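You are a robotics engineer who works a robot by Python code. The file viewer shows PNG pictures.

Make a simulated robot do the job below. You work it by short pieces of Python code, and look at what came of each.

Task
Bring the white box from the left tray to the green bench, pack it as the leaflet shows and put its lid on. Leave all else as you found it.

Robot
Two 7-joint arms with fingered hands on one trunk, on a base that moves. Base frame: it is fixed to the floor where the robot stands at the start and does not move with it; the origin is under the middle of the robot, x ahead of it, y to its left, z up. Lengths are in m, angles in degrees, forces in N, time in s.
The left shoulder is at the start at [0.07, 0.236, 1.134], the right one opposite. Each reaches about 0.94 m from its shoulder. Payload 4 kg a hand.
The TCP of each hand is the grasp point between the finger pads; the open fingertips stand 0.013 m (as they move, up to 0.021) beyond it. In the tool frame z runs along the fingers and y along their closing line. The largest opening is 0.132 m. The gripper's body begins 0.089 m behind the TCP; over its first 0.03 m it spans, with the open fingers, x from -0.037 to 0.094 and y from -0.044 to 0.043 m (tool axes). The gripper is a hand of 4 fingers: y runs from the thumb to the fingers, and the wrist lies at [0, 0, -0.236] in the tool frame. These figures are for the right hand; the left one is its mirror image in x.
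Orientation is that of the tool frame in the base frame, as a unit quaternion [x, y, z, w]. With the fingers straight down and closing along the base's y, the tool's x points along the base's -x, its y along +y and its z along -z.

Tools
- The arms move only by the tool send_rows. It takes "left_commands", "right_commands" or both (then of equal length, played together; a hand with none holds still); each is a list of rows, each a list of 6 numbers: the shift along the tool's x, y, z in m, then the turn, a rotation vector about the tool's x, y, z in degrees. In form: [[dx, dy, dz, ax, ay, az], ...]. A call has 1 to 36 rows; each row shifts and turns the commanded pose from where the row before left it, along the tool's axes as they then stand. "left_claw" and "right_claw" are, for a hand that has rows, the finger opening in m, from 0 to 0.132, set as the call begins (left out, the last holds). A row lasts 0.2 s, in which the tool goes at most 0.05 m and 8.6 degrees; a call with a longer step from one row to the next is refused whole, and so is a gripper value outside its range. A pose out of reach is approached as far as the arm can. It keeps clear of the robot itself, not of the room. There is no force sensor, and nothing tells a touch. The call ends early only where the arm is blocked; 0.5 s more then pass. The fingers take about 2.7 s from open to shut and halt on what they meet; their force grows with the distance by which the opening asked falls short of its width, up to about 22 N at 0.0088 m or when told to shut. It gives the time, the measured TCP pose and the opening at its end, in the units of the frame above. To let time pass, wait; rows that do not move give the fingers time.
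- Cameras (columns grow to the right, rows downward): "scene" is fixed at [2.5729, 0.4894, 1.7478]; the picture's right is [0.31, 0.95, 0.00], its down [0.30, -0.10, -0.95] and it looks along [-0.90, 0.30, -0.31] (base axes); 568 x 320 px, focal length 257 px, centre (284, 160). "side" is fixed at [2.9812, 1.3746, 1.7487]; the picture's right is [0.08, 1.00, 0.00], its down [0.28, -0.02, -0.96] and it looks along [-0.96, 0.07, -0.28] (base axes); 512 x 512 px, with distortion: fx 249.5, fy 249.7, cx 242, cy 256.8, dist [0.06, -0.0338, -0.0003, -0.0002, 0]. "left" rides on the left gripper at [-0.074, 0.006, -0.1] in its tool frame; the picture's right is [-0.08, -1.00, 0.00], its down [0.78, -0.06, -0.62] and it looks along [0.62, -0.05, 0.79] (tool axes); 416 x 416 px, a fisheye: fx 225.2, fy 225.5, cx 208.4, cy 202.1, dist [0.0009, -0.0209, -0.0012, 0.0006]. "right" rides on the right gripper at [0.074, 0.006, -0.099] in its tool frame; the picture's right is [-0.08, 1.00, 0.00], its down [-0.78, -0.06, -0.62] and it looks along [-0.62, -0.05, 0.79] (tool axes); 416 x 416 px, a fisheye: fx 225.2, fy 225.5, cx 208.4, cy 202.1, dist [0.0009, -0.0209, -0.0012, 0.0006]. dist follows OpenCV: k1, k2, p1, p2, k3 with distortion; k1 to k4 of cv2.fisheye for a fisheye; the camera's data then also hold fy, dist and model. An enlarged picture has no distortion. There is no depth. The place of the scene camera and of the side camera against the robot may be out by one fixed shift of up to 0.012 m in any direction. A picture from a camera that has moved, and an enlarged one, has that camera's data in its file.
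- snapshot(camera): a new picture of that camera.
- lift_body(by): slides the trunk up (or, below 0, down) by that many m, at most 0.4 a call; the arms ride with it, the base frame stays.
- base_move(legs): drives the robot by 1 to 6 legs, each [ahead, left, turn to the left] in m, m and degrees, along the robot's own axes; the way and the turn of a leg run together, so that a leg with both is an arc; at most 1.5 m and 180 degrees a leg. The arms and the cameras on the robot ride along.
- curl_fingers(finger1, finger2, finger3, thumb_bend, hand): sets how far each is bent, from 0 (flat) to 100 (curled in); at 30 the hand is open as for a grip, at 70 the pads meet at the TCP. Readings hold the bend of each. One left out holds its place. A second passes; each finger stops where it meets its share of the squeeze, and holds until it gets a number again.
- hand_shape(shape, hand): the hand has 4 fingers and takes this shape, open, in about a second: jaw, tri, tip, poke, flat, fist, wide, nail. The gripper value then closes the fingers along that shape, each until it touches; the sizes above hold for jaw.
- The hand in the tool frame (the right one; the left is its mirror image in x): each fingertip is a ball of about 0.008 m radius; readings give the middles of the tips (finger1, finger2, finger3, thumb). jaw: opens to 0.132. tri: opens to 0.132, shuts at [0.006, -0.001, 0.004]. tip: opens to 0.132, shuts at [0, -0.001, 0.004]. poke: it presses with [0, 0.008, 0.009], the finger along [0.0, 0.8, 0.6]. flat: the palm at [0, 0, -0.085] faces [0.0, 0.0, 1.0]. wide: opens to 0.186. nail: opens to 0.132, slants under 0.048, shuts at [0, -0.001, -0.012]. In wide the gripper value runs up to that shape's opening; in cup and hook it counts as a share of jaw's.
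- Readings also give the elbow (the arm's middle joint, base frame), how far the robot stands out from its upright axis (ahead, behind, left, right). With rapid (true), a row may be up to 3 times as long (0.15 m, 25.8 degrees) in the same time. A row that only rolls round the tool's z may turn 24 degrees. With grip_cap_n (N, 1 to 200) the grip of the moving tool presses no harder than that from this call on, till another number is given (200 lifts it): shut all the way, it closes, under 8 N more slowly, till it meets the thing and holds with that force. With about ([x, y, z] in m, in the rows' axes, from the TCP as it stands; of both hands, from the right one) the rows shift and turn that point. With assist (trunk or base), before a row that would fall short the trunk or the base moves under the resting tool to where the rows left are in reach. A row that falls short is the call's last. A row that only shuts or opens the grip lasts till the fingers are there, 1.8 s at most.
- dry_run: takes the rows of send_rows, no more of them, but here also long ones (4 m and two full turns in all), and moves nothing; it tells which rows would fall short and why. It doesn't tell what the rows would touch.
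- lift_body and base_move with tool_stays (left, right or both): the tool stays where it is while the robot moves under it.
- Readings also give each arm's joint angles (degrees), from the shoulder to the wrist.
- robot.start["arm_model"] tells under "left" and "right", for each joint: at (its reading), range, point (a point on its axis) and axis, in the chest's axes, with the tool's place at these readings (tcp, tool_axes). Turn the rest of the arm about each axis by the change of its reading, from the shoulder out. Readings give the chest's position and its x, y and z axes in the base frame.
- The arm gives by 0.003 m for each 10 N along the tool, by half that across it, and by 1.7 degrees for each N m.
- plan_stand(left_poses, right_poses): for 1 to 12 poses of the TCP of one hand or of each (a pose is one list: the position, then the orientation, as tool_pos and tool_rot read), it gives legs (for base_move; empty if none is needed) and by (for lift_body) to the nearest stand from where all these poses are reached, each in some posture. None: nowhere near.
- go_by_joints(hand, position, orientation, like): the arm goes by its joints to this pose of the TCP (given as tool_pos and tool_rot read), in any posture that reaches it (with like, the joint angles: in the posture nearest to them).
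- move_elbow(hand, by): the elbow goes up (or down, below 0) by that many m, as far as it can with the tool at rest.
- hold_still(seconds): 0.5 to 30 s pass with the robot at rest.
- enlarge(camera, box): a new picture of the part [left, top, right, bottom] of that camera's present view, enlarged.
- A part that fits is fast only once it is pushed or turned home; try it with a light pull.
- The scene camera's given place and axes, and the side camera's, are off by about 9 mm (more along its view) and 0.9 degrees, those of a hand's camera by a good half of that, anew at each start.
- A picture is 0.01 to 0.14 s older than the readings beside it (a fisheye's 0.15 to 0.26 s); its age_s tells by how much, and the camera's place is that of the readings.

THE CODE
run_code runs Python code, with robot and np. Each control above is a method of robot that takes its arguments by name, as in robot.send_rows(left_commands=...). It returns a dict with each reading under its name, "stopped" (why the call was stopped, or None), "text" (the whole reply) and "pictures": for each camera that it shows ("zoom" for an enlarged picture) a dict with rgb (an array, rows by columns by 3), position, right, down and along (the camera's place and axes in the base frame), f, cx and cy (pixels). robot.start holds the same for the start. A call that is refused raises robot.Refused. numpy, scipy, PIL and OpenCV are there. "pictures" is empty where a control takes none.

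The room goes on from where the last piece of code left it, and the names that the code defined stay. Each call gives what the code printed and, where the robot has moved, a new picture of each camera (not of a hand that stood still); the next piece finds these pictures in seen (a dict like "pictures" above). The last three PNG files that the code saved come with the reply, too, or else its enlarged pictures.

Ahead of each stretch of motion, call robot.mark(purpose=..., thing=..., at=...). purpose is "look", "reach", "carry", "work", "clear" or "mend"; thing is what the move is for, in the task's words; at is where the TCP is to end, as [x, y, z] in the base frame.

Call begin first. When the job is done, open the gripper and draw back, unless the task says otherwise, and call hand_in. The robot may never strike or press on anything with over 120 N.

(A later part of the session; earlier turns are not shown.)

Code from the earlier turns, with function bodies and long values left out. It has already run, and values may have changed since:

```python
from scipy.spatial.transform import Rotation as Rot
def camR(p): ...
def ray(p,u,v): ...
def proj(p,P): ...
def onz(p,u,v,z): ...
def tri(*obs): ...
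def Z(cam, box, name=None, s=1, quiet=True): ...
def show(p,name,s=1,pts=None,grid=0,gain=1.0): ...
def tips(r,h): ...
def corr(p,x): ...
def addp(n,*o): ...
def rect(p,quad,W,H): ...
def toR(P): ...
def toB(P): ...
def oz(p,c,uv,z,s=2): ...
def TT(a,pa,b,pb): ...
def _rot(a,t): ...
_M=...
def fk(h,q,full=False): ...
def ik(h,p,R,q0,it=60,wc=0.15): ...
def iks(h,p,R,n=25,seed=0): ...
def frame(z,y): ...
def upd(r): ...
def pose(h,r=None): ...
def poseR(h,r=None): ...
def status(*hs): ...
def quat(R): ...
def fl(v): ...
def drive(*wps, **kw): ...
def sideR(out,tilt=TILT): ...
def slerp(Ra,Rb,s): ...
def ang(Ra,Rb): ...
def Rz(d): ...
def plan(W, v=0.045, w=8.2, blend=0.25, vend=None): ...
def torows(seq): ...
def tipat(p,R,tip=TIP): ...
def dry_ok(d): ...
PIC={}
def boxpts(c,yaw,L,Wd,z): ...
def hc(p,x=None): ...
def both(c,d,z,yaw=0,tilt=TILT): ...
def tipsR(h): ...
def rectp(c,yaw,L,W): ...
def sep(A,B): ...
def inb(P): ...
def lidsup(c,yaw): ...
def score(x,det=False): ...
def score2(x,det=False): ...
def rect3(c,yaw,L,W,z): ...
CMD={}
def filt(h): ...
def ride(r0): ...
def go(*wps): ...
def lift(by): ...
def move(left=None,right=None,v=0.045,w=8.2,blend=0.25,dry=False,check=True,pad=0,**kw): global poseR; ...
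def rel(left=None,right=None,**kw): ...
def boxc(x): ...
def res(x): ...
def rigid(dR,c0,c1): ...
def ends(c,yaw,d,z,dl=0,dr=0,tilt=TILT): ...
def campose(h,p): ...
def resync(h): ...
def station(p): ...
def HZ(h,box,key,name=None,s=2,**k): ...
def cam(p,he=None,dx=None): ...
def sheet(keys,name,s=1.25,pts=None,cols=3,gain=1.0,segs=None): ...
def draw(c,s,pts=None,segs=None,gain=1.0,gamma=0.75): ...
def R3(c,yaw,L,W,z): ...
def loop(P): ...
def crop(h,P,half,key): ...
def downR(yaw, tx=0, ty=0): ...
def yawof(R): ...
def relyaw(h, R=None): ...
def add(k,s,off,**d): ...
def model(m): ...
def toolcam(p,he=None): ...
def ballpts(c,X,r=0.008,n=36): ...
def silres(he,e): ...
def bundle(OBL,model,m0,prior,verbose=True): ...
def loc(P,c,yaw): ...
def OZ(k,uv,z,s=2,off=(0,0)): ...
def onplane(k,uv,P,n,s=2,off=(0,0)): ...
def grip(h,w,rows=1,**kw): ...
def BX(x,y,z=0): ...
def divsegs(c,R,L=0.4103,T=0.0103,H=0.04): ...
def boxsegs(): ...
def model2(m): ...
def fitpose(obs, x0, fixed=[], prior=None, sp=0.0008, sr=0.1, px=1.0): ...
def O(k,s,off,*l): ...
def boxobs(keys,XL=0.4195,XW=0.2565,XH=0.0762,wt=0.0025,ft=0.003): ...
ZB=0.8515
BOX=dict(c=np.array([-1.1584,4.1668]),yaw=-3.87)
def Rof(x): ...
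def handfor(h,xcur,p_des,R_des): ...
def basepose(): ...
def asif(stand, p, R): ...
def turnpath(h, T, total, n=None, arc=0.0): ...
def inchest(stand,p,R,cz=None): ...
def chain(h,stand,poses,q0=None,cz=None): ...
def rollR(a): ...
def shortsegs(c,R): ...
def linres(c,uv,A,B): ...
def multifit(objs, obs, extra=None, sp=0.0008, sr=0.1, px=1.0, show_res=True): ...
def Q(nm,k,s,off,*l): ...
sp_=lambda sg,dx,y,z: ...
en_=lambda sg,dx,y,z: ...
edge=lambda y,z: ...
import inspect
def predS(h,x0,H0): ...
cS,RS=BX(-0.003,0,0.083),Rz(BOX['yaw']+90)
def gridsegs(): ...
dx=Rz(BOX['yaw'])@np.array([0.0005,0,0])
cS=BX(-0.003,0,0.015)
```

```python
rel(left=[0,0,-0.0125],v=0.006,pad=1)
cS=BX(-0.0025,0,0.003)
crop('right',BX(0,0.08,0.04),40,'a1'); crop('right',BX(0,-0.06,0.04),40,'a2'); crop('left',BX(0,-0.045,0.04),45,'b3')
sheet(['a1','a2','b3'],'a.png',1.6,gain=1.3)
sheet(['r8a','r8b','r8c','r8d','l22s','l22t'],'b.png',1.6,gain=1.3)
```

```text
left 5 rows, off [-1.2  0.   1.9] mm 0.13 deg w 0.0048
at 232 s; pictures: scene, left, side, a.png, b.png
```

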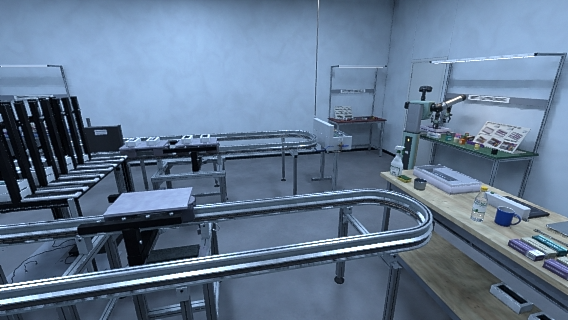

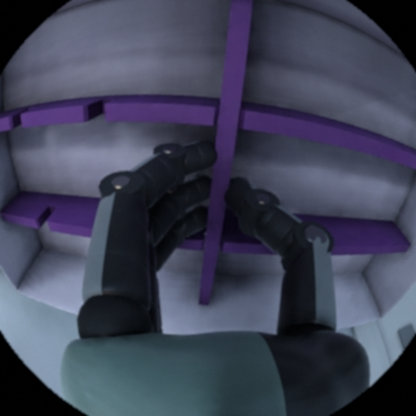

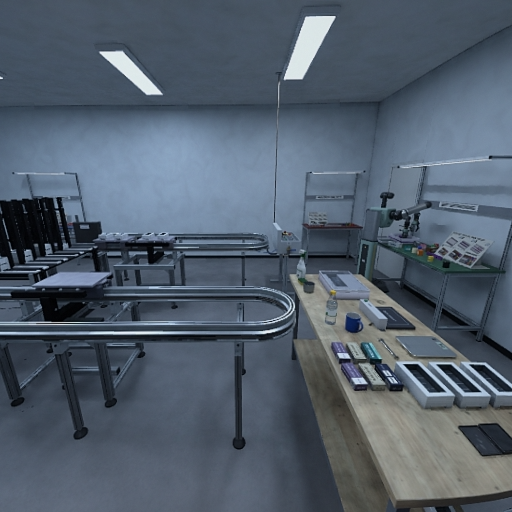

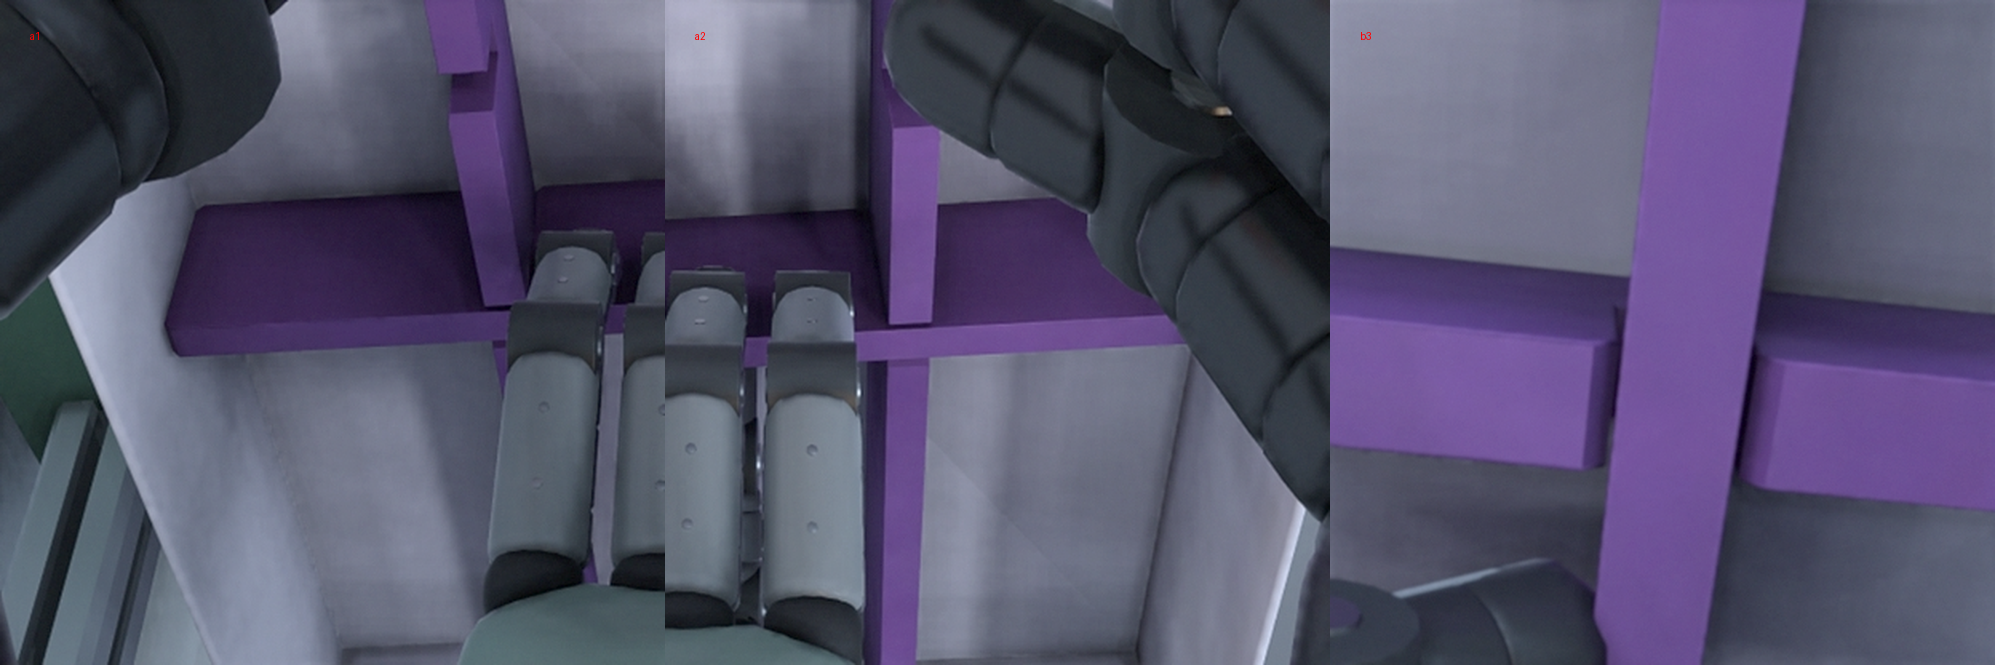

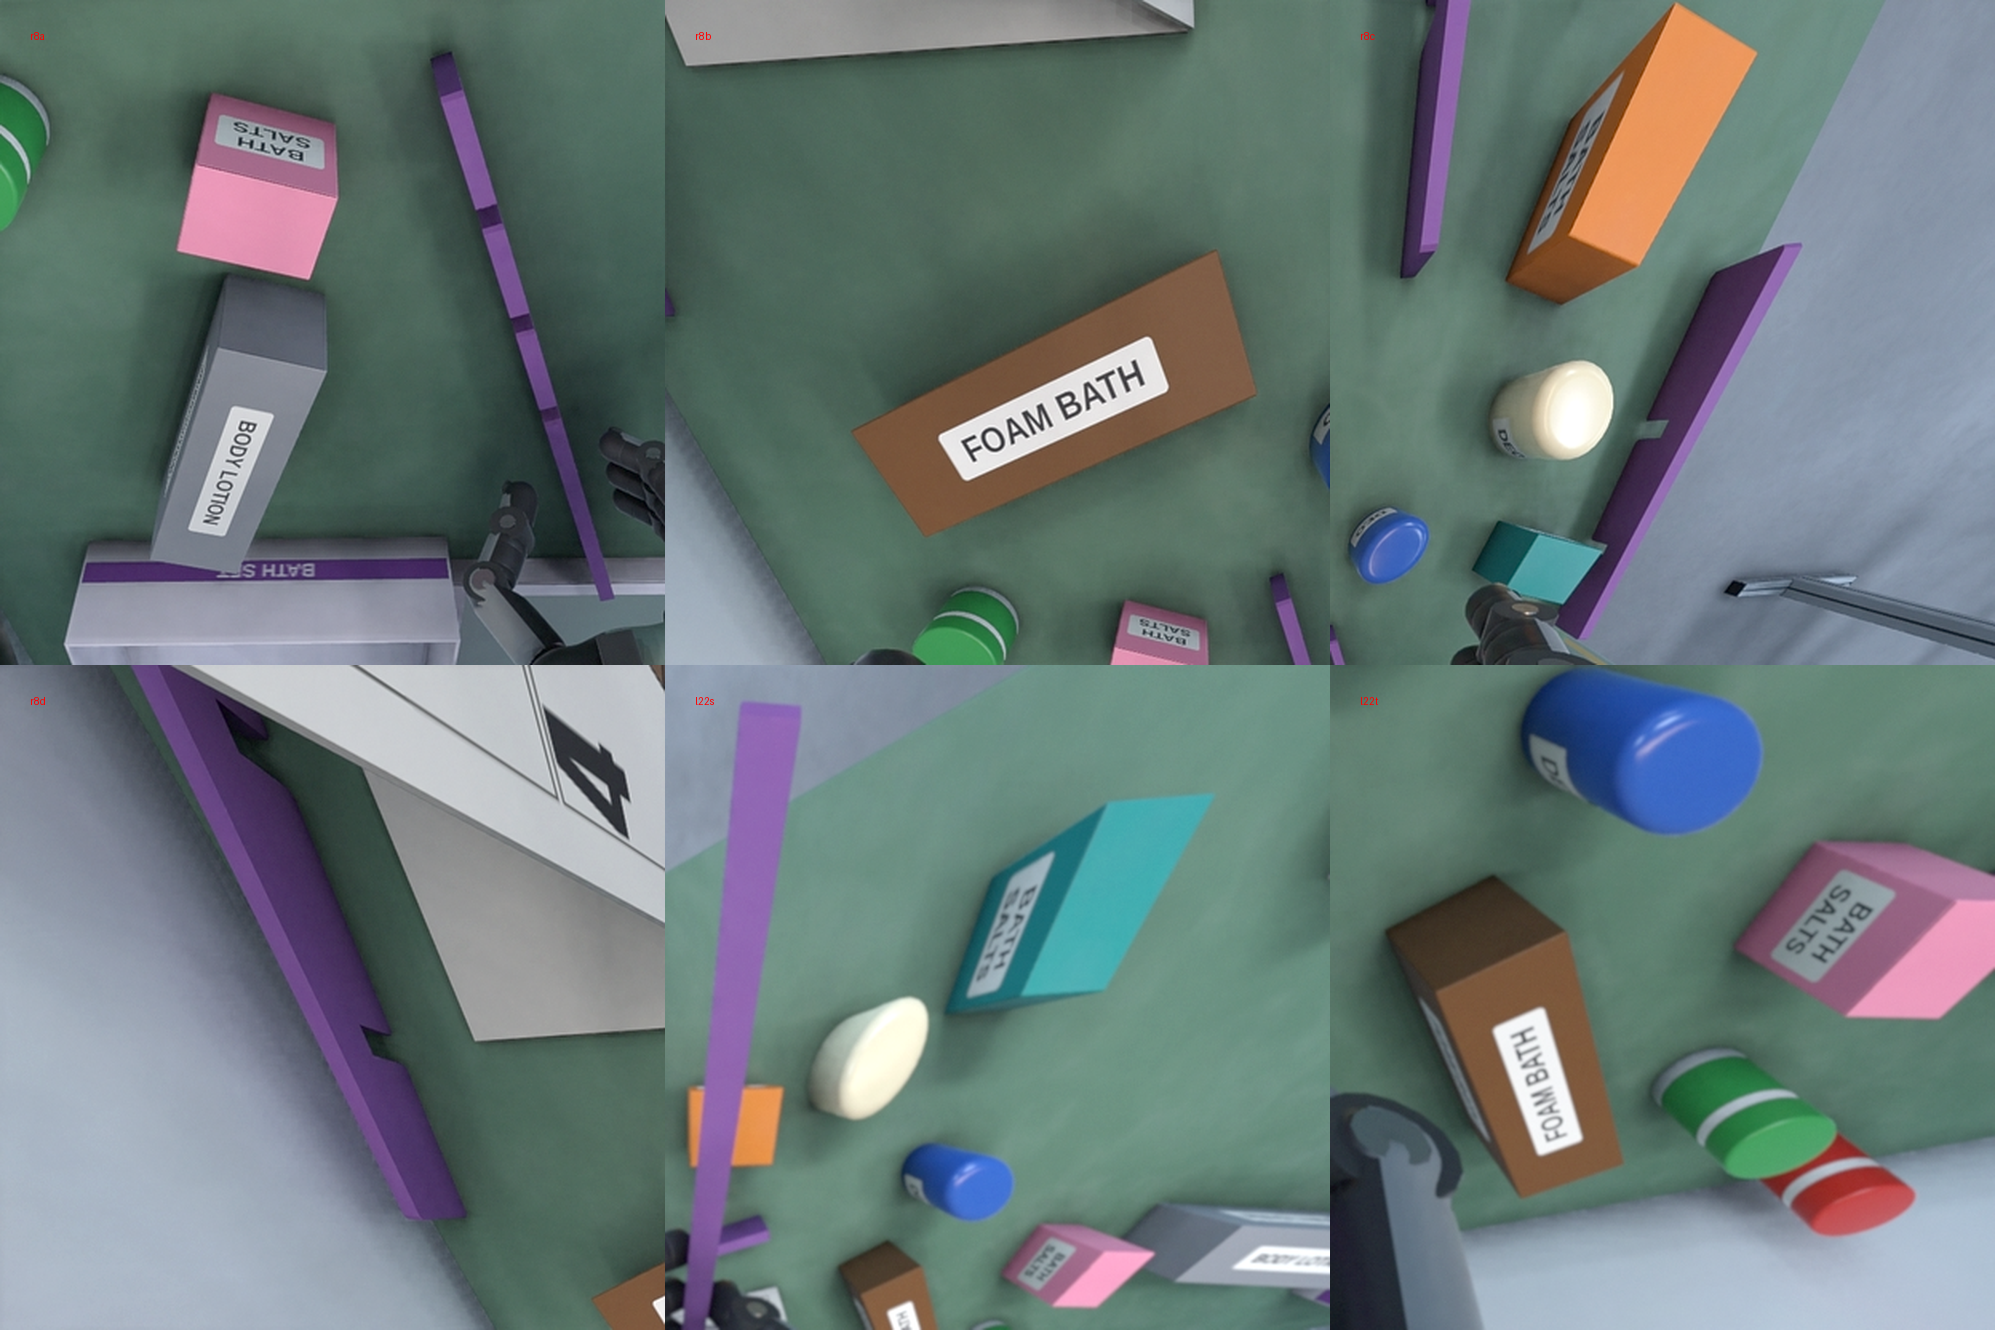

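```python
robot.mark(purpose='clear',thing='cross divider',at=fl(toB(CMD['left'][0]+[0,0,0.15])))
grip('left',0.036)
p,R=CMD['left']
move(left=[(p+[0,0,0.03],R),(p+[0,0,0.15],downR(BOX['yaw']))],v=0.04)
HZ('left',None,'l23'); 
sheet(['l23'],'a.png',2,gain=1.2)
for nm,c,b in (('sc1','scene',[440,100,568,230]),('sd1','side',[400,220,512,350])):
    PIC[nm]=Z(c,b)
sheet(['sc1','sd1'],'b.png',1.8,gain=1.3,segs=[((-1.3,4.37,0),(0.8,4.37,0)),((-1.3,4.37,ZB),(0.275,4.37,ZB)),((0.275,3.76,ZB),(0.275,4.37,ZB))])
```

```text
left w 0.0362 [59.0, 59.0, 59.0, 59.0] [[-0.0226, 0.027, 0.0051], [-0.0011, 0.0261, 0.0055], [0.0225, 0.0263, 0.0058], [0.0002, -0.0275, 0.0038]]
left 5 rows, off [-0.3 -0.1 -2.1] mm 0.38 deg w 0.0362
at 235 s; pictures: scene, left, side, a.png
```

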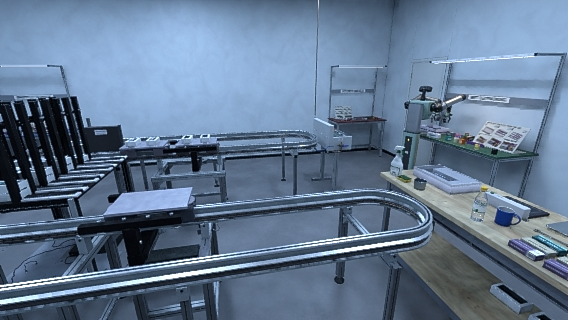

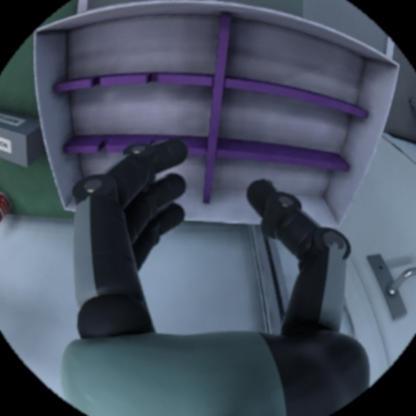

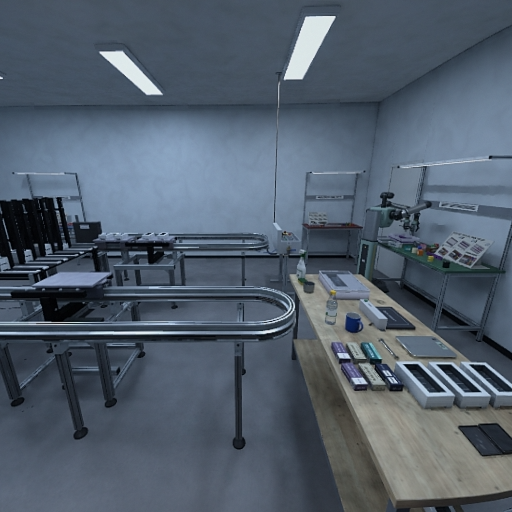

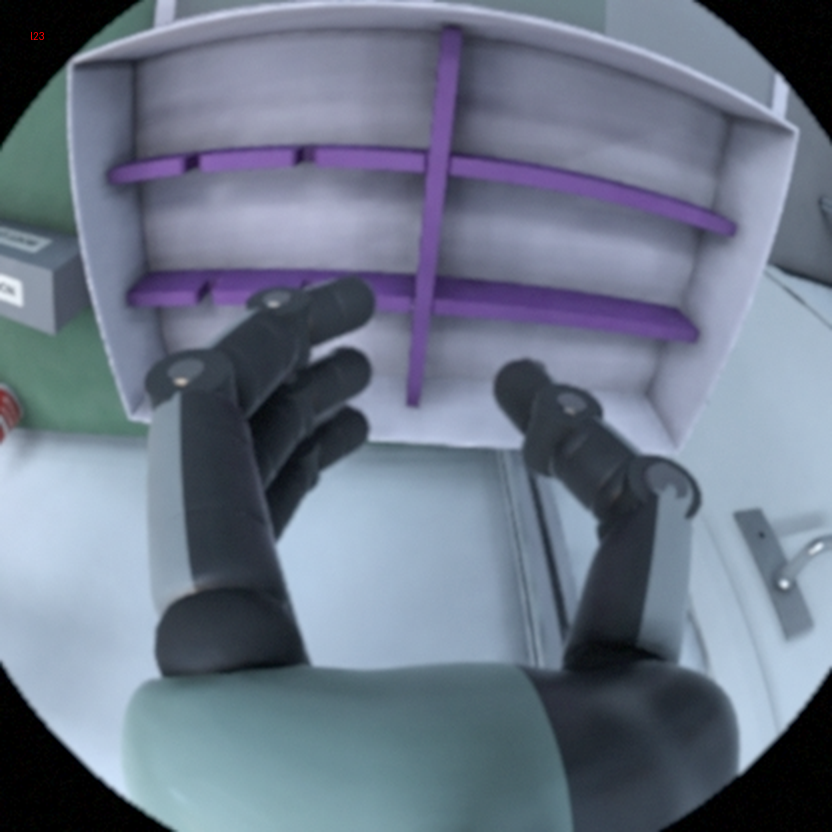

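```python
sheet(['sc1','sd1'],'c.png',1.7,gain=1.3,segs=[((-1.3,4.37,0),(0.8,4.37,0)),((-1.3,4.37,ZB),(0.275,4.37,ZB)),((0.275,3.76,ZB),(0.275,4.37,ZB))])
print(PIC['sc1']['rgb'].shape, list(PIC.keys()))
```

```text
(320, 568, 3) ['r1', 'l1', 'l2', 'r0', 'r2l3', 'r2l2', 'r2l1', 'l2l2', 'l2l3', 'l2l0', 'r3', 'r4', 'r5a', 'r5b', 'l5a', 'l5b', '_f', 'r6_1', 'r6_0', 'r6_3', 'l6_0', 'l6_1', 'l6_2', 'r7a', 'r7b', 'r7c', 'l7a', 'l7b', 'l7c', 'fr1', 'fr2', 'fl1', 'fl2', 'l8a', 'l8b', 'r8h', 'r8a', 'r8b', 'r8c', 'r8d', 'l9a', 'r9a', 'l10a', 'l10b', 'r10a', 'r10b', 'r10c', 'r10d', 'l11a', 'r11a', 'r11b', 'l12a', 'r12a', 'l13z', 'l13a', 'l13b', 'r13a', 'r14a', 'r14b', 'r14y', 'r14k', 'r14l', 'l14a', 'l14b', 'l14c', 'l14d', 'r15a', 'r15b', 'l15d', 'r16a', 'r16b', 'l16d', 'r17a', 'r18a', 'r19a', 'r20a', 'r20b', 'r21z', 'r21a', 'r22a', 'l22a', 'l22s', 'l22t', 'r22y', 'r23a', 'r23b', 'r23c', 'l23a', 'r24a', 'r24b', 'r24c', 'r25a', 'r25b', 'r25c', 'l25a', 'l25b', 'l25c', 'a1', 'a2', 'a3', 'b1', 'b2', 'b3', 'l23', 'sc1', 'sd1']
at 235 s; pictures: c.png
```

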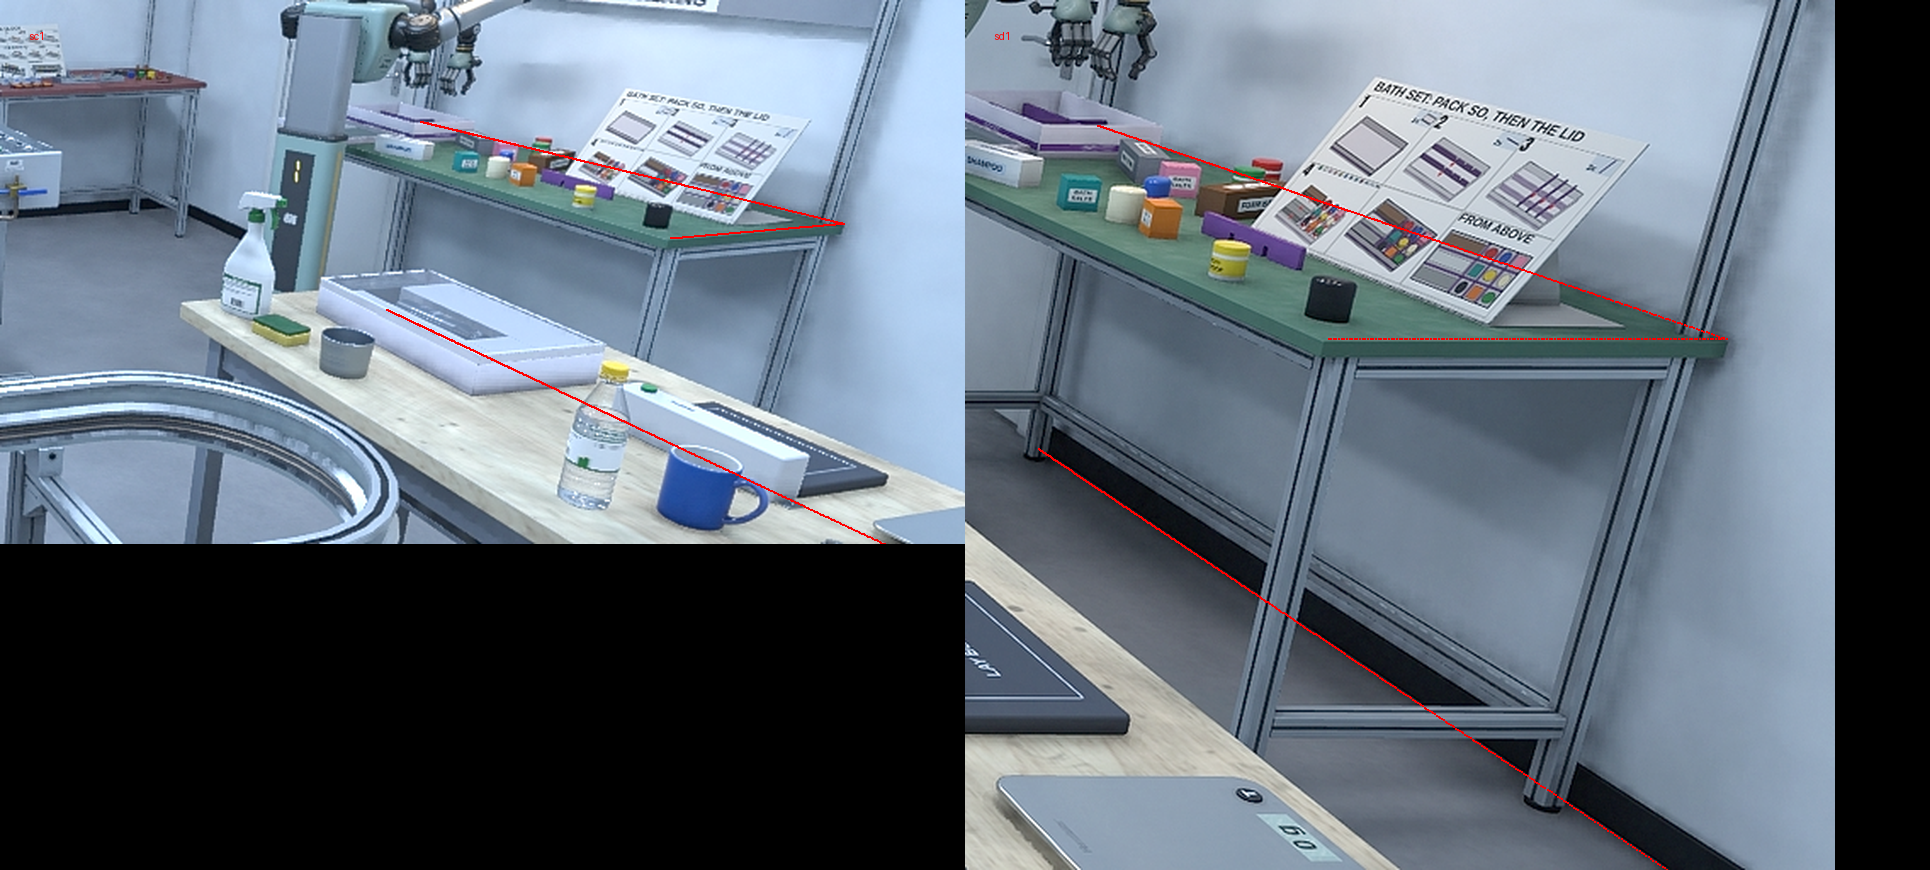

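```python
PIC['sd2']=Z('side',[465,310,512,357]); PIC['sd3']=Z('side',[425,228,470,273])
sheet(['sd2','sd3'],'a.png',1.7,gain=1.6,segs=[((-1.3,4.37,0),(0.8,4.37,0)),((-1.3,4.40,0),(0.8,4.40,0))])
sheet(['r8d','l14d','l14c','r14l'],'b.png',2,cols=2,gain=1.2)
for k in ['r8d','l14d','l14c','r14l','r7c','l22t']: print(k,cam(k)['position'].round(3))
```

```text
r8d [-0.427  4.076  1.206]
l14d [-0.559  3.768  1.116]
l14c [-0.559  3.768  1.116]
r14l [-0.165  3.918  1.117]
r7c [-0.672  4.083  1.208]
l22t [-0.302  3.847  1.157]
at 235 s; pictures: a.png, b.png
```

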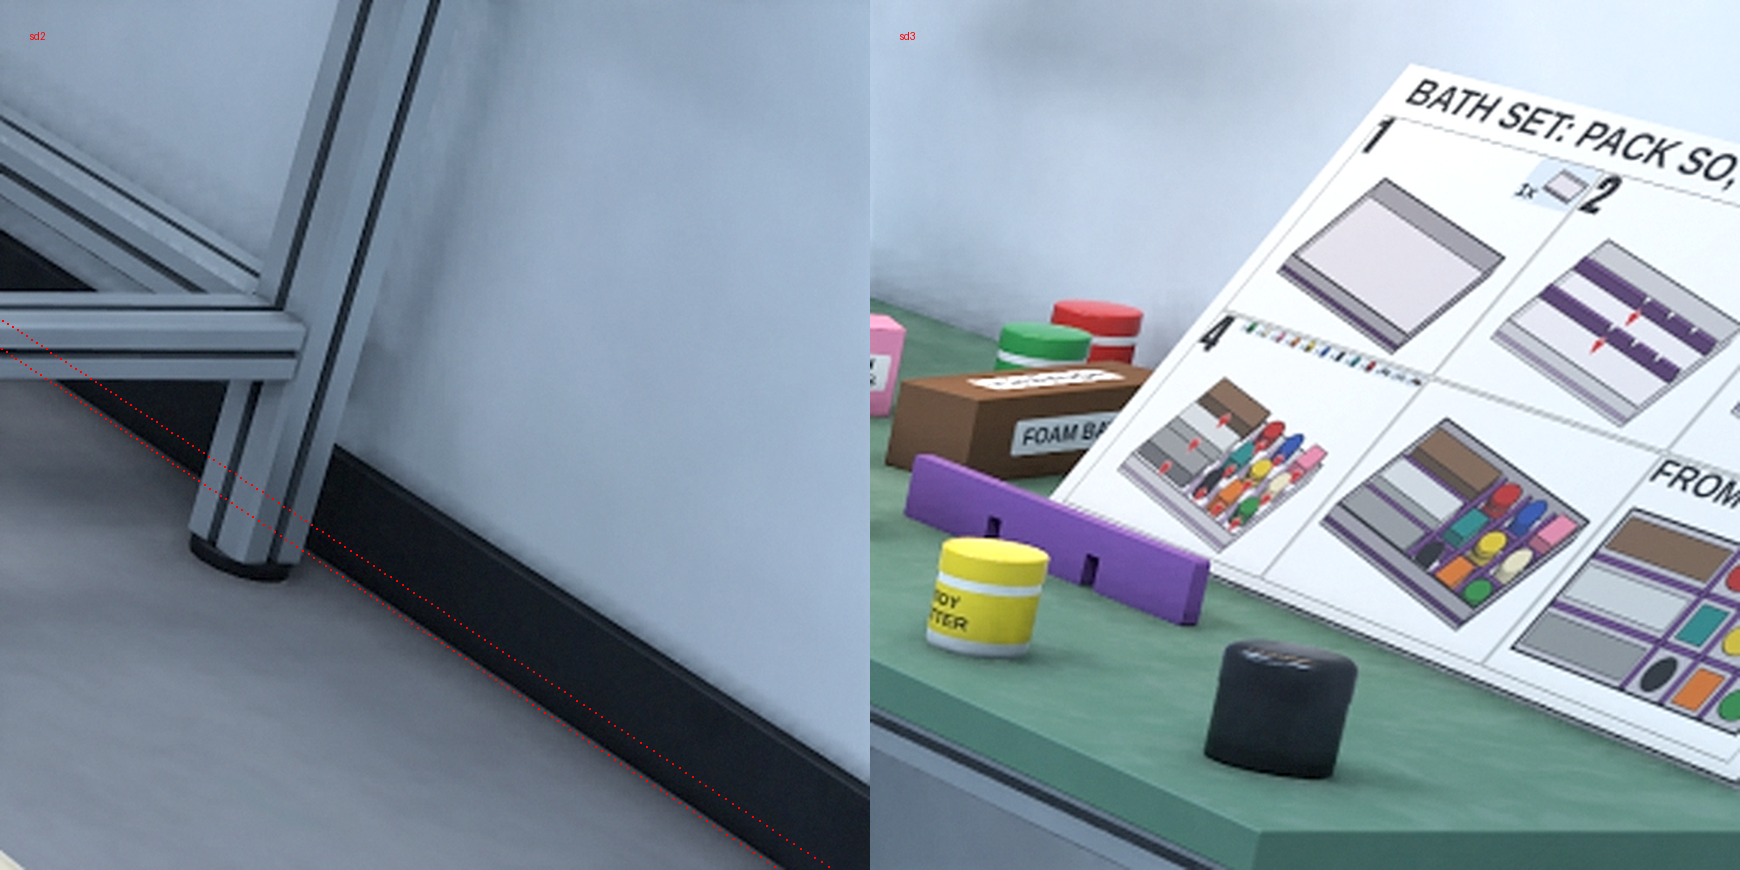

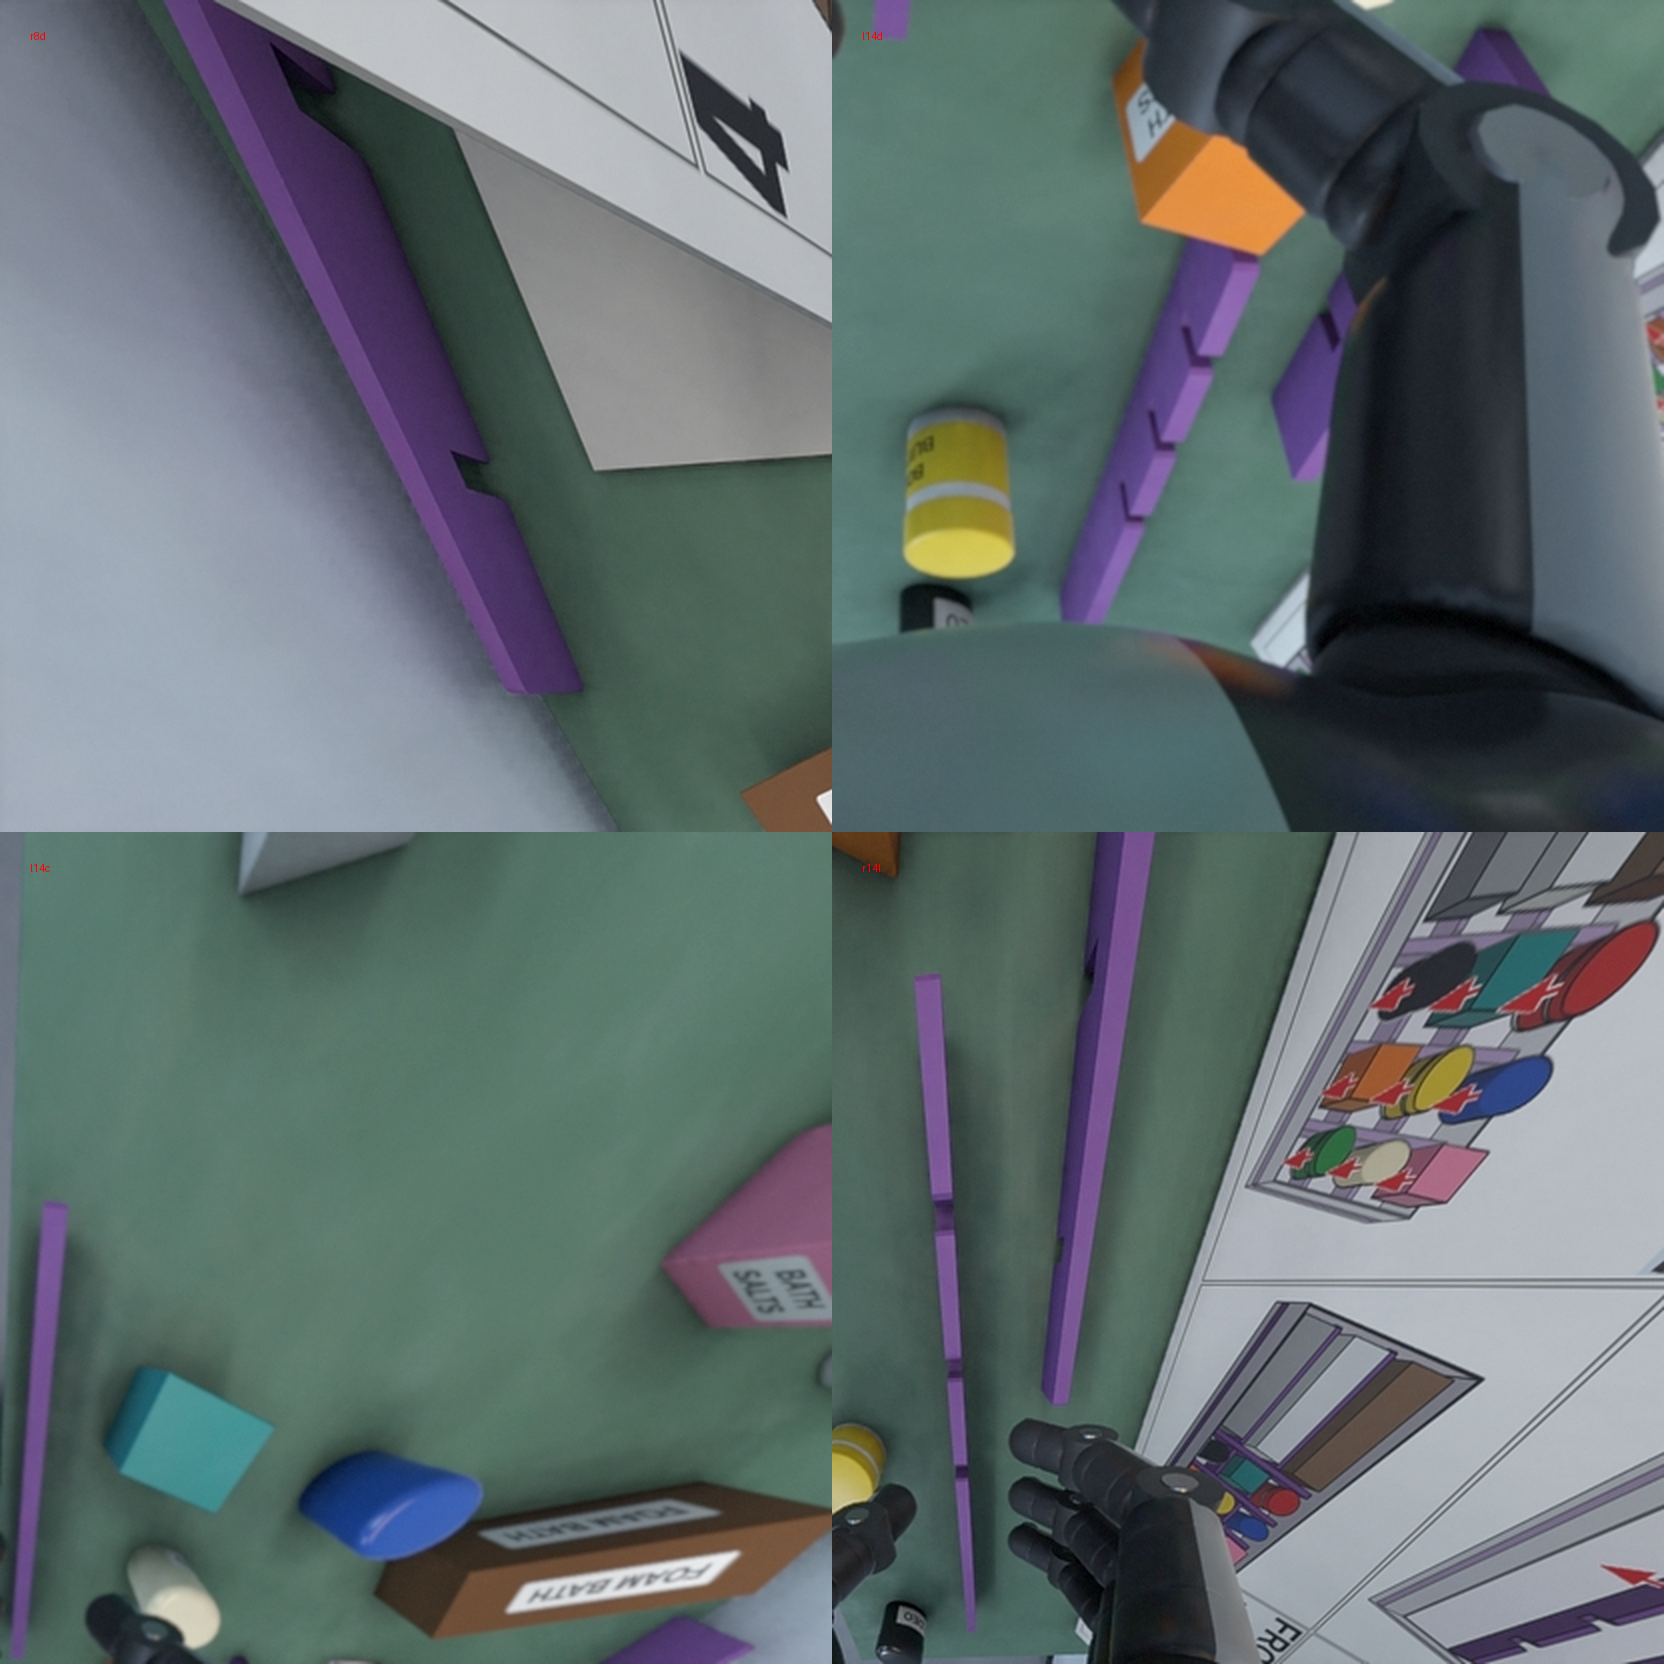

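```python
for nm,uv,z in [('S3 bot end',(585,688),ZB),('b',(503,500),ZB),('b',(490,460),ZB),('b',(365,155),ZB),('b',(335,90),ZB),('top near end',(527,688),ZB+.04),('top far end',(507,688),ZB+.04),('top near',(196,0),ZB+.04),('top far',(165,0),ZB+.04),('edge',(620,832),ZB),('edge',(540,692),ZB),('edge',(140,0),ZB),('foot',(595,470),ZB+.002),('foot',(455,128),ZB+.002),('foot',(832,455),ZB+.002)]:
    print(nm,OZ('r8d',uv,z).round(4))
# leaflet's left edge: intersect rays with u=-0.35
c=cam('r8d')
for uv in [(215,0),(832,325)]:
    for u0 in (-0.36,-0.35,-0.34): print(uv,u0,onplane(c,uv[0]/2,uv[1]/2,np.array([u0,0,0]),np.array([1.,0,0])).round(3))
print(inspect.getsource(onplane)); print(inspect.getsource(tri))
```

```text
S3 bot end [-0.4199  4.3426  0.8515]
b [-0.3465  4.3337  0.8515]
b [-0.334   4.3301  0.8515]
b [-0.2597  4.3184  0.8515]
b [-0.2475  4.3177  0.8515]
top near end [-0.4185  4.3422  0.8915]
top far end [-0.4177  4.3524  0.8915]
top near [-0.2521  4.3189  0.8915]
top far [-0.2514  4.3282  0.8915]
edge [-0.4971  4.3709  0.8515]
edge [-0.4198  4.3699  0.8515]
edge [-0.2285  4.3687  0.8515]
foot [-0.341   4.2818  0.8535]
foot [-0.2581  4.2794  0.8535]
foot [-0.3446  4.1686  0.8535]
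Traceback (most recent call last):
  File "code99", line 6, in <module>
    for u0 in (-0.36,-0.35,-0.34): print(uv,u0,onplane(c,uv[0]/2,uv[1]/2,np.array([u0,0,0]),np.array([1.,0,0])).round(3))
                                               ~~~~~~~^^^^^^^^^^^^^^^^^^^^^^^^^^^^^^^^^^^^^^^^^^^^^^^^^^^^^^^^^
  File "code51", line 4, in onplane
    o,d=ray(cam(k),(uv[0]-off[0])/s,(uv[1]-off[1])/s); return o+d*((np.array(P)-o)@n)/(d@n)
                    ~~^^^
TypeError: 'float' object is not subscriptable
at 235 s; pictures: none, as the robot has not moved
```

```python
for uv in [(215,0),(832,325)]:
    for u0 in (-0.36,-0.35,-0.34): print(uv,u0,onplane('r8d',uv,np.array([u0,0,0]),np.array([1.,0,0])).round(3))
PIC['sc2']=Z('scene',[470,115,535,160])
sheet(['r8h','sc2','r14a','r14b'],'a.png',1.7,cols=2)
```

```text
(215, 0) -0.36 [-0.36   4.167  1.085]
(215, 0) -0.35 [-0.35   4.181  1.067]
(215, 0) -0.34 [-0.34   4.194  1.049]
(832, 325) -0.36 [-0.36   4.122  1.005]
(832, 325) -0.35 [-0.35   4.129  0.975]
(832, 325) -0.34 [-0.34   4.136  0.945]
at 235 s; pictures: a.png
```

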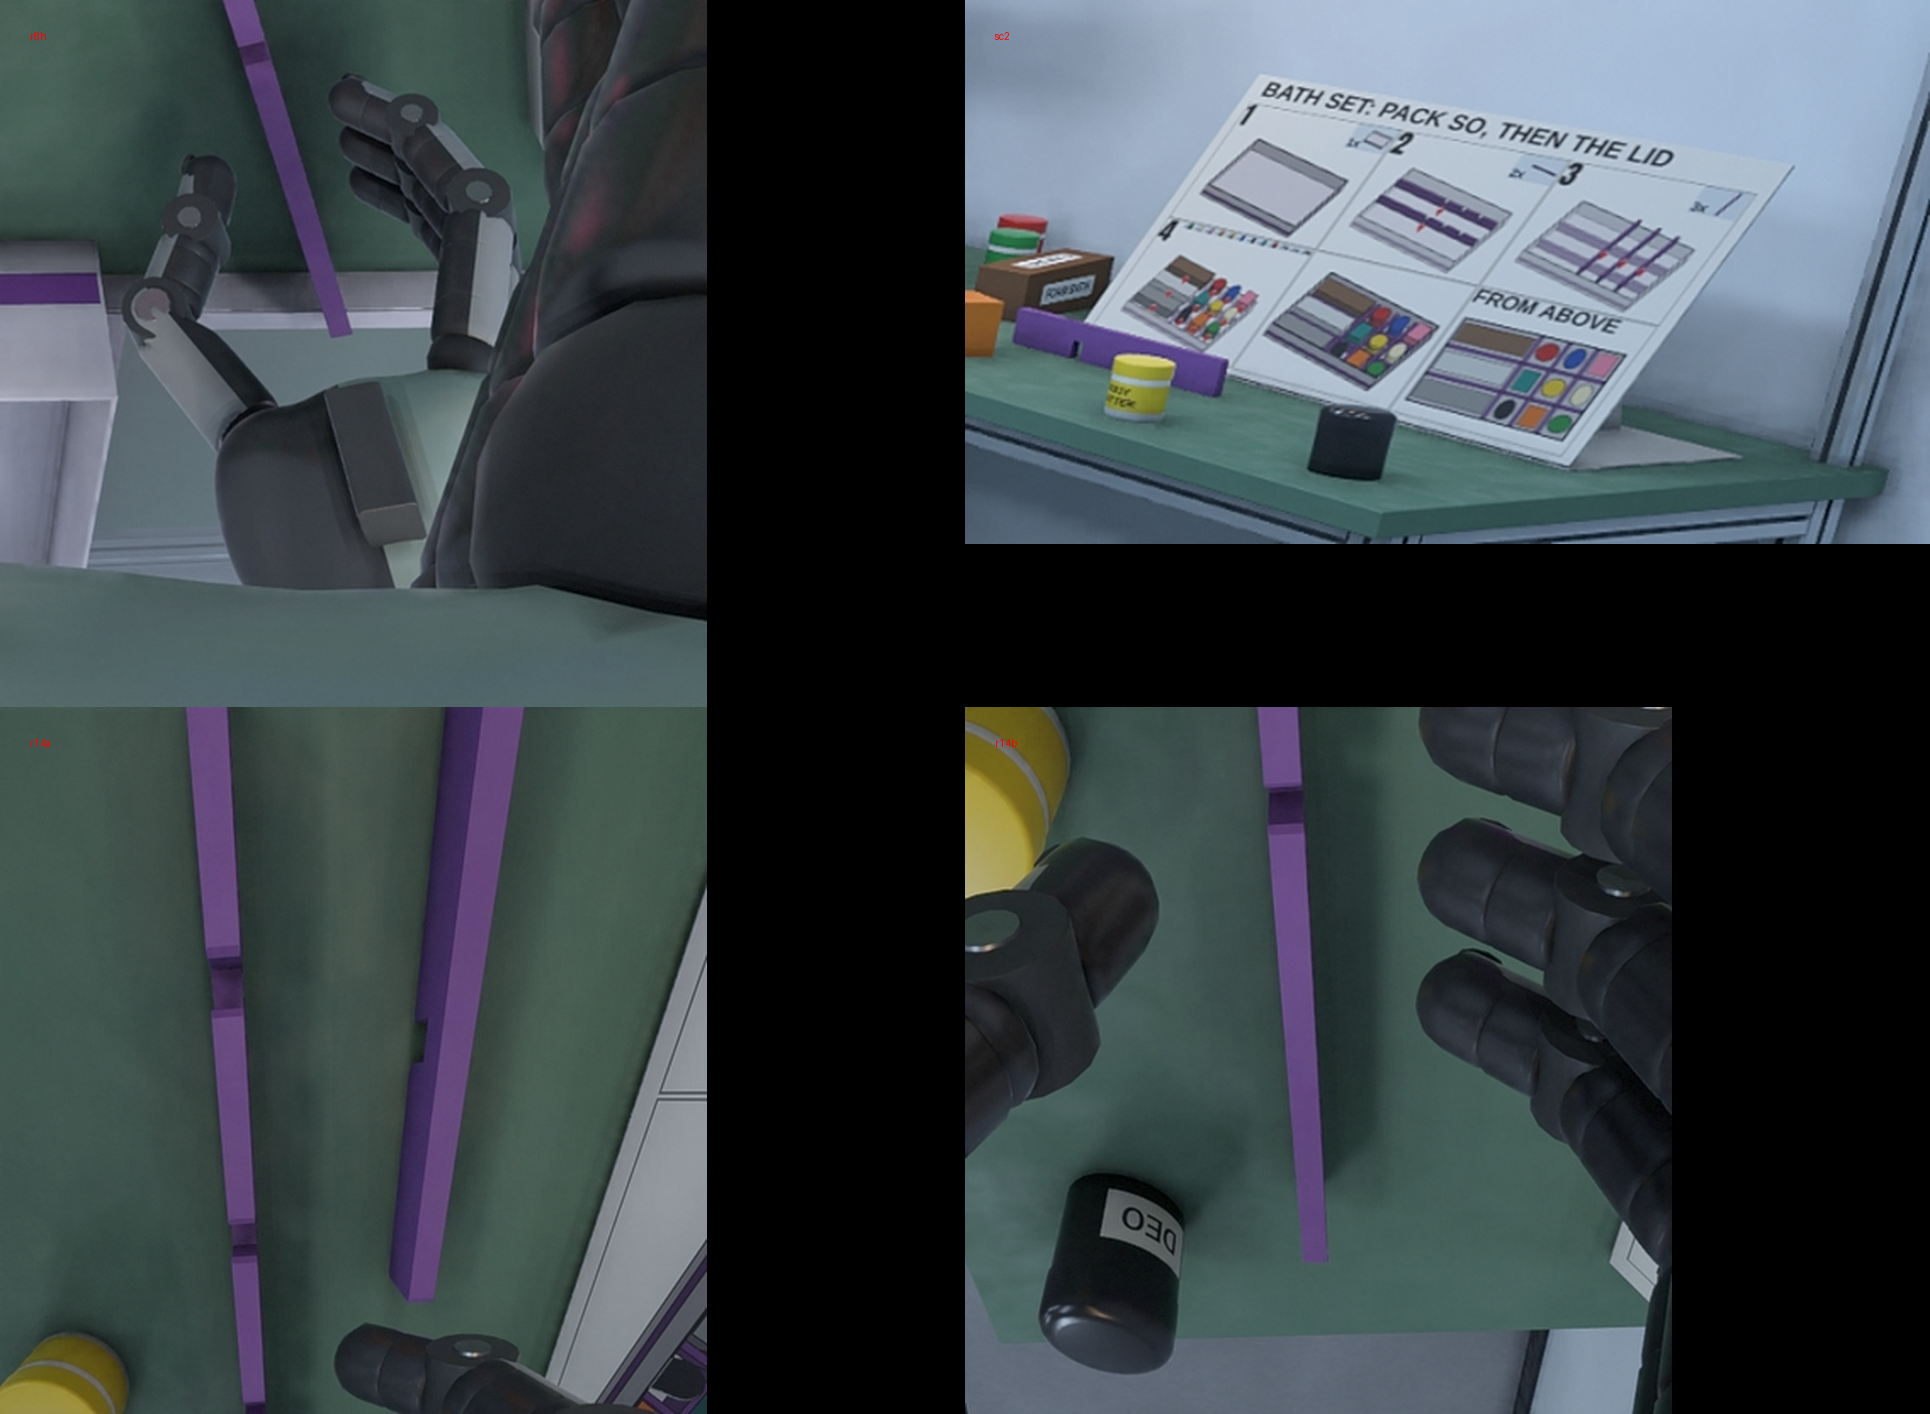

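```python
TLo=(BX(-0.11,0,0.20),downR(BOX['yaw']-90))
TR=(np.array([-0.218,3.983,0.98]),downR(-90))
move(left=[TLo],right=[TR],dry=True)
move(right=[TR,(np.array([-0.218,3.983,0.8835]),downR(-90))],dry=True);
```

```text
18 rows; right hand would fall short: row 7, 8, 9, 10, 11, 12, 13, 14, 15, 16, 17, 18 (row 7: joint 3, 5 at its end (1 is at the shoulder); short by 0.028 m and 0.0 degrees; another posture of the arm reaches the last pose; with assist the robot looks for a place from which the rows are in reach)
left fingertips at the last pose, as now bent (base frame): [[-0.842, 4.264, 1.046], [-0.819, 4.26, 1.046], [-0.796, 4.256, 1.045], [-0.809, 4.314, 1.048]]
right fingertips at the last pose, as now bent (base frame): [[0.23, 3.956, 0.974], [0.208, 3.958, 0.974], [0.185, 3.961, 0.973], [0.213, 4.012, 0.975]]
20 rows; right hand would fall short: row 7, 8, 9, 10, 11, 12, 13, 14, 15, 16, 17 (row 7: joint 3, 5 at its end (1 is at the shoulder); short by 0.032 m and 0.0 degrees; another posture of the arm reaches the last pose; with assist the robot looks for a place from which the rows are in reach)
right fingertips at the last pose, as now bent (base frame): [[0.231, 3.956, 0.879], [0.208, 3.958, 0.879], [0.185, 3.96, 0.878], [0.214, 4.012, 0.88]]
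at 235 s; pictures: scene, side
```

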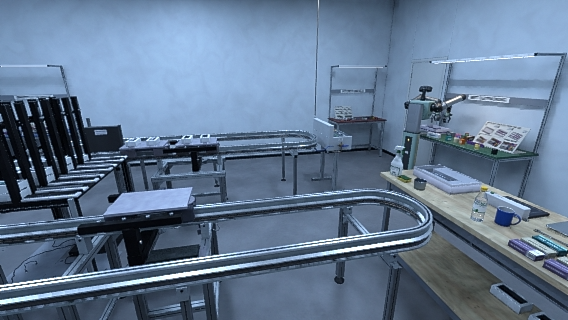

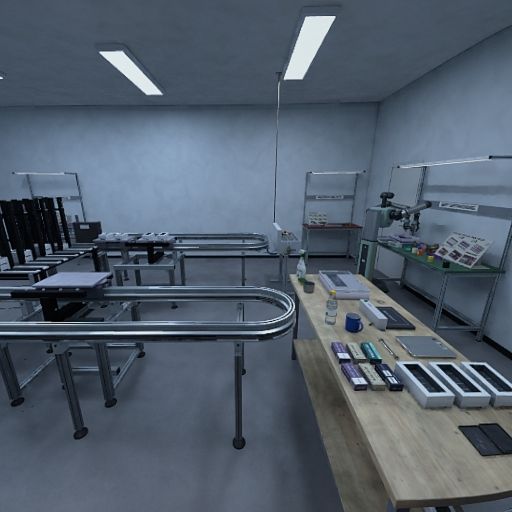

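```python
print(_M['right']['lo'],_M['right']['hi'])
st=basepose(); print(st)
def S3R(a,b,yaw=-8.2):
    # right hand, fingers on the robot's side; a: lean toward robot, b: lean to the left
    return Rz(yaw)@Rot.from_euler('x',a,degrees=True).as_matrix()@Rot.from_euler('y',-b,degrees=True).as_matrix()@downR(-90)
print(S3R(22,25).round(3))
S3c=np.array([-0.2963,4.3297,ZB+0.028])
for stand in [tuple(st),(-0.85,3.62,100),(-0.85,3.62,90),(-0.80,3.60,100),(-0.88,3.66,90)]:
    print('stand',stand)
    for nm,h,T in [('S2','right',(np.array([-0.218,3.983,0.8835]),downR(-90))),('S3','right',(S3c,S3R(22,25))),('slot2','right',(BX(0.069,0,0.035),downR(BOX['yaw'],0,0))),('slot3','right',(BX(0.14,0,0.035),downR(BOX['yaw']))),('obs','left',TLo)]:
        r=iks(h,*inchest(stand,*T),n=10)
        r=[o for o in r if o[0][2]<0 and o[0][0]>0] or r
        print('  ',nm,[(o[0].round(0).tolist(),round(o[1])) for o in r[:2]])
```

```text
[ -66.  -23. -147.    2.  -84. -115. -172.] [170. 147. 147. 144.  84. 115. 172.]
[ -0.9197   3.6139 110.65  ]
[[ 0.874 -0.132  0.467]
 [-0.286 -0.918  0.276]
 [ 0.392 -0.375 -0.84 ]]
stand (np.float64(-0.9196534599892693), np.float64(3.6138743632740984), np.float64(110.65))
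   S2 [([26.0, 111.0, -93.0, 79.0, -27.0, 30.0, -84.0], 36)]
   S3 [([59.0, 75.0, -80.0, 54.0, -52.0, -23.0, -80.0], 32), ([18.0, 65.0, -7.0, 53.0, -53.0, -48.0, -109.0], 31)]
   slot2 [([91.0, 7.0, -113.0, 73.0, -68.0, 8.0, -89.0], 16)]
   slot3 [([92.0, 19.0, -113.0, 87.0, -68.0, 3.0, -87.0], 16)]
   obs [([111.0, 11.0, -123.0, 66.0, -72.0, 30.0, -61.0], 12)]
stand (-0.85, 3.62, 100)
   S2 [([12.0, 109.0, -61.0, 94.0, -41.0, 15.0, -81.0], 38), ([60.0, 105.0, -91.0, 91.0, -60.0, 7.0, -92.0], 24)]
   S3 [([37.0, 50.0, -20.0, 58.0, -55.0, -62.0, -107.0], 29), ([67.0, 58.0, -81.0, 57.0, -60.0, -34.0, -75.0], 24)]
   slot2 []
   slot3 [([89.0, -9.0, -113.0, 59.0, -70.0, 11.0, -96.0], 14)]
   obs [([114.0, 35.0, -123.0, 76.0, -76.0, 23.0, -66.0], 8)]
stand (-0.85, 3.62, 90)
   S2 [([63.0, 90.0, -83.0, 87.0, -70.0, 1.0, -93.0], 14)]
   S3 [([55.0, 39.0, -43.0, 46.0, -51.0, -58.0, -108.0], 33), ([72.0, 39.0, -83.0, 42.0, -58.0, -34.0, -82.0], 26)]
   slot2 []
   slot3 []
   obs [([118.0, 53.0, -124.0, 86.0, -81.0, 17.0, -64.0], 3)]
stand (-0.8, 3.6, 100)
   S2 [([45.0, 103.0, -77.0, 99.0, -58.0, 5.0, -82.0], 26)]
   S3 [([40.0, 45.0, -22.0, 58.0, -55.0, -68.0, -106.0], 29), ([69.0, 52.0, -82.0, 54.0, -63.0, -36.0, -71.0], 21)]
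   slot2 []
   slot3 []
   obs [([111.0, 33.0, -125.0, 62.0, -78.0, 26.0, -77.0], 6)]
stand (-0.88, 3.66, 90)
   S2 [([53.0, 95.0, -77.0, 87.0, -66.0, 4.0, -97.0], 18)]
   S3 [([46.0, 44.0, -33.0, 57.0, -54.0, -60.0, -108.0], 30), ([69.0, 49.0, -81.0, 55.0, -59.0, -36.0, -80.0], 25)]
   slot2 []
   slot3 [([90.0, -16.0, -112.0, 63.0, -70.0, 10.0, -95.0], 7)]
   obs [([121.0, 57.0, -123.0, 100.0, -81.0, 15.0, -55.0], 3)]
at 235 s; pictures: none, as the robot has not moved
```

```python
def P_(u,v,z,yaw): return (np.array([u,v,z]),downR(yaw))
wp=[P_(-0.72,4.21,1.01,-93),P_(-0.52,4.14,0.995,-92),P_(-0.36,4.02,0.985,-91),P_(-0.218,3.983,0.975,-90)]
move(right=wp,dry=True)
move(right=wp+[P_(-0.218,3.983,0.8835,-90)],dry=True);
```

```text
19 rows; right hand would fall short: row 9, 10, 11, 12, 13, 14, 15, 16, 17, 18, 19 (row 9: joint 3, 5 at its end (1 is at the shoulder); short by 0.026 m and 0.0 degrees; another posture of the arm reaches the last pose; with assist the robot looks for a place from which the rows are in reach)
right fingertips at the last pose, as now bent (base frame): [[0.23, 3.956, 0.97], [0.207, 3.958, 0.97], [0.185, 3.961, 0.969], [0.213, 4.012, 0.971]]
21 rows; right hand would fall short: row 9, 10, 11, 12, 13, 14, 15, 16, 17, 18 (row 9: joint 3, 5 at its end (1 is at the shoulder); short by 0.028 m and 0.0 degrees; another posture of the arm reaches the last pose; with assist the robot looks for a place from which the rows are in reach)
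right fingertips at the last pose, as now bent (base frame): [[0.231, 3.955, 0.878], [0.208, 3.958, 0.878], [0.185, 3.96, 0.877], [0.214, 4.012, 0.879]]
at 235 s; pictures: scene, side
```

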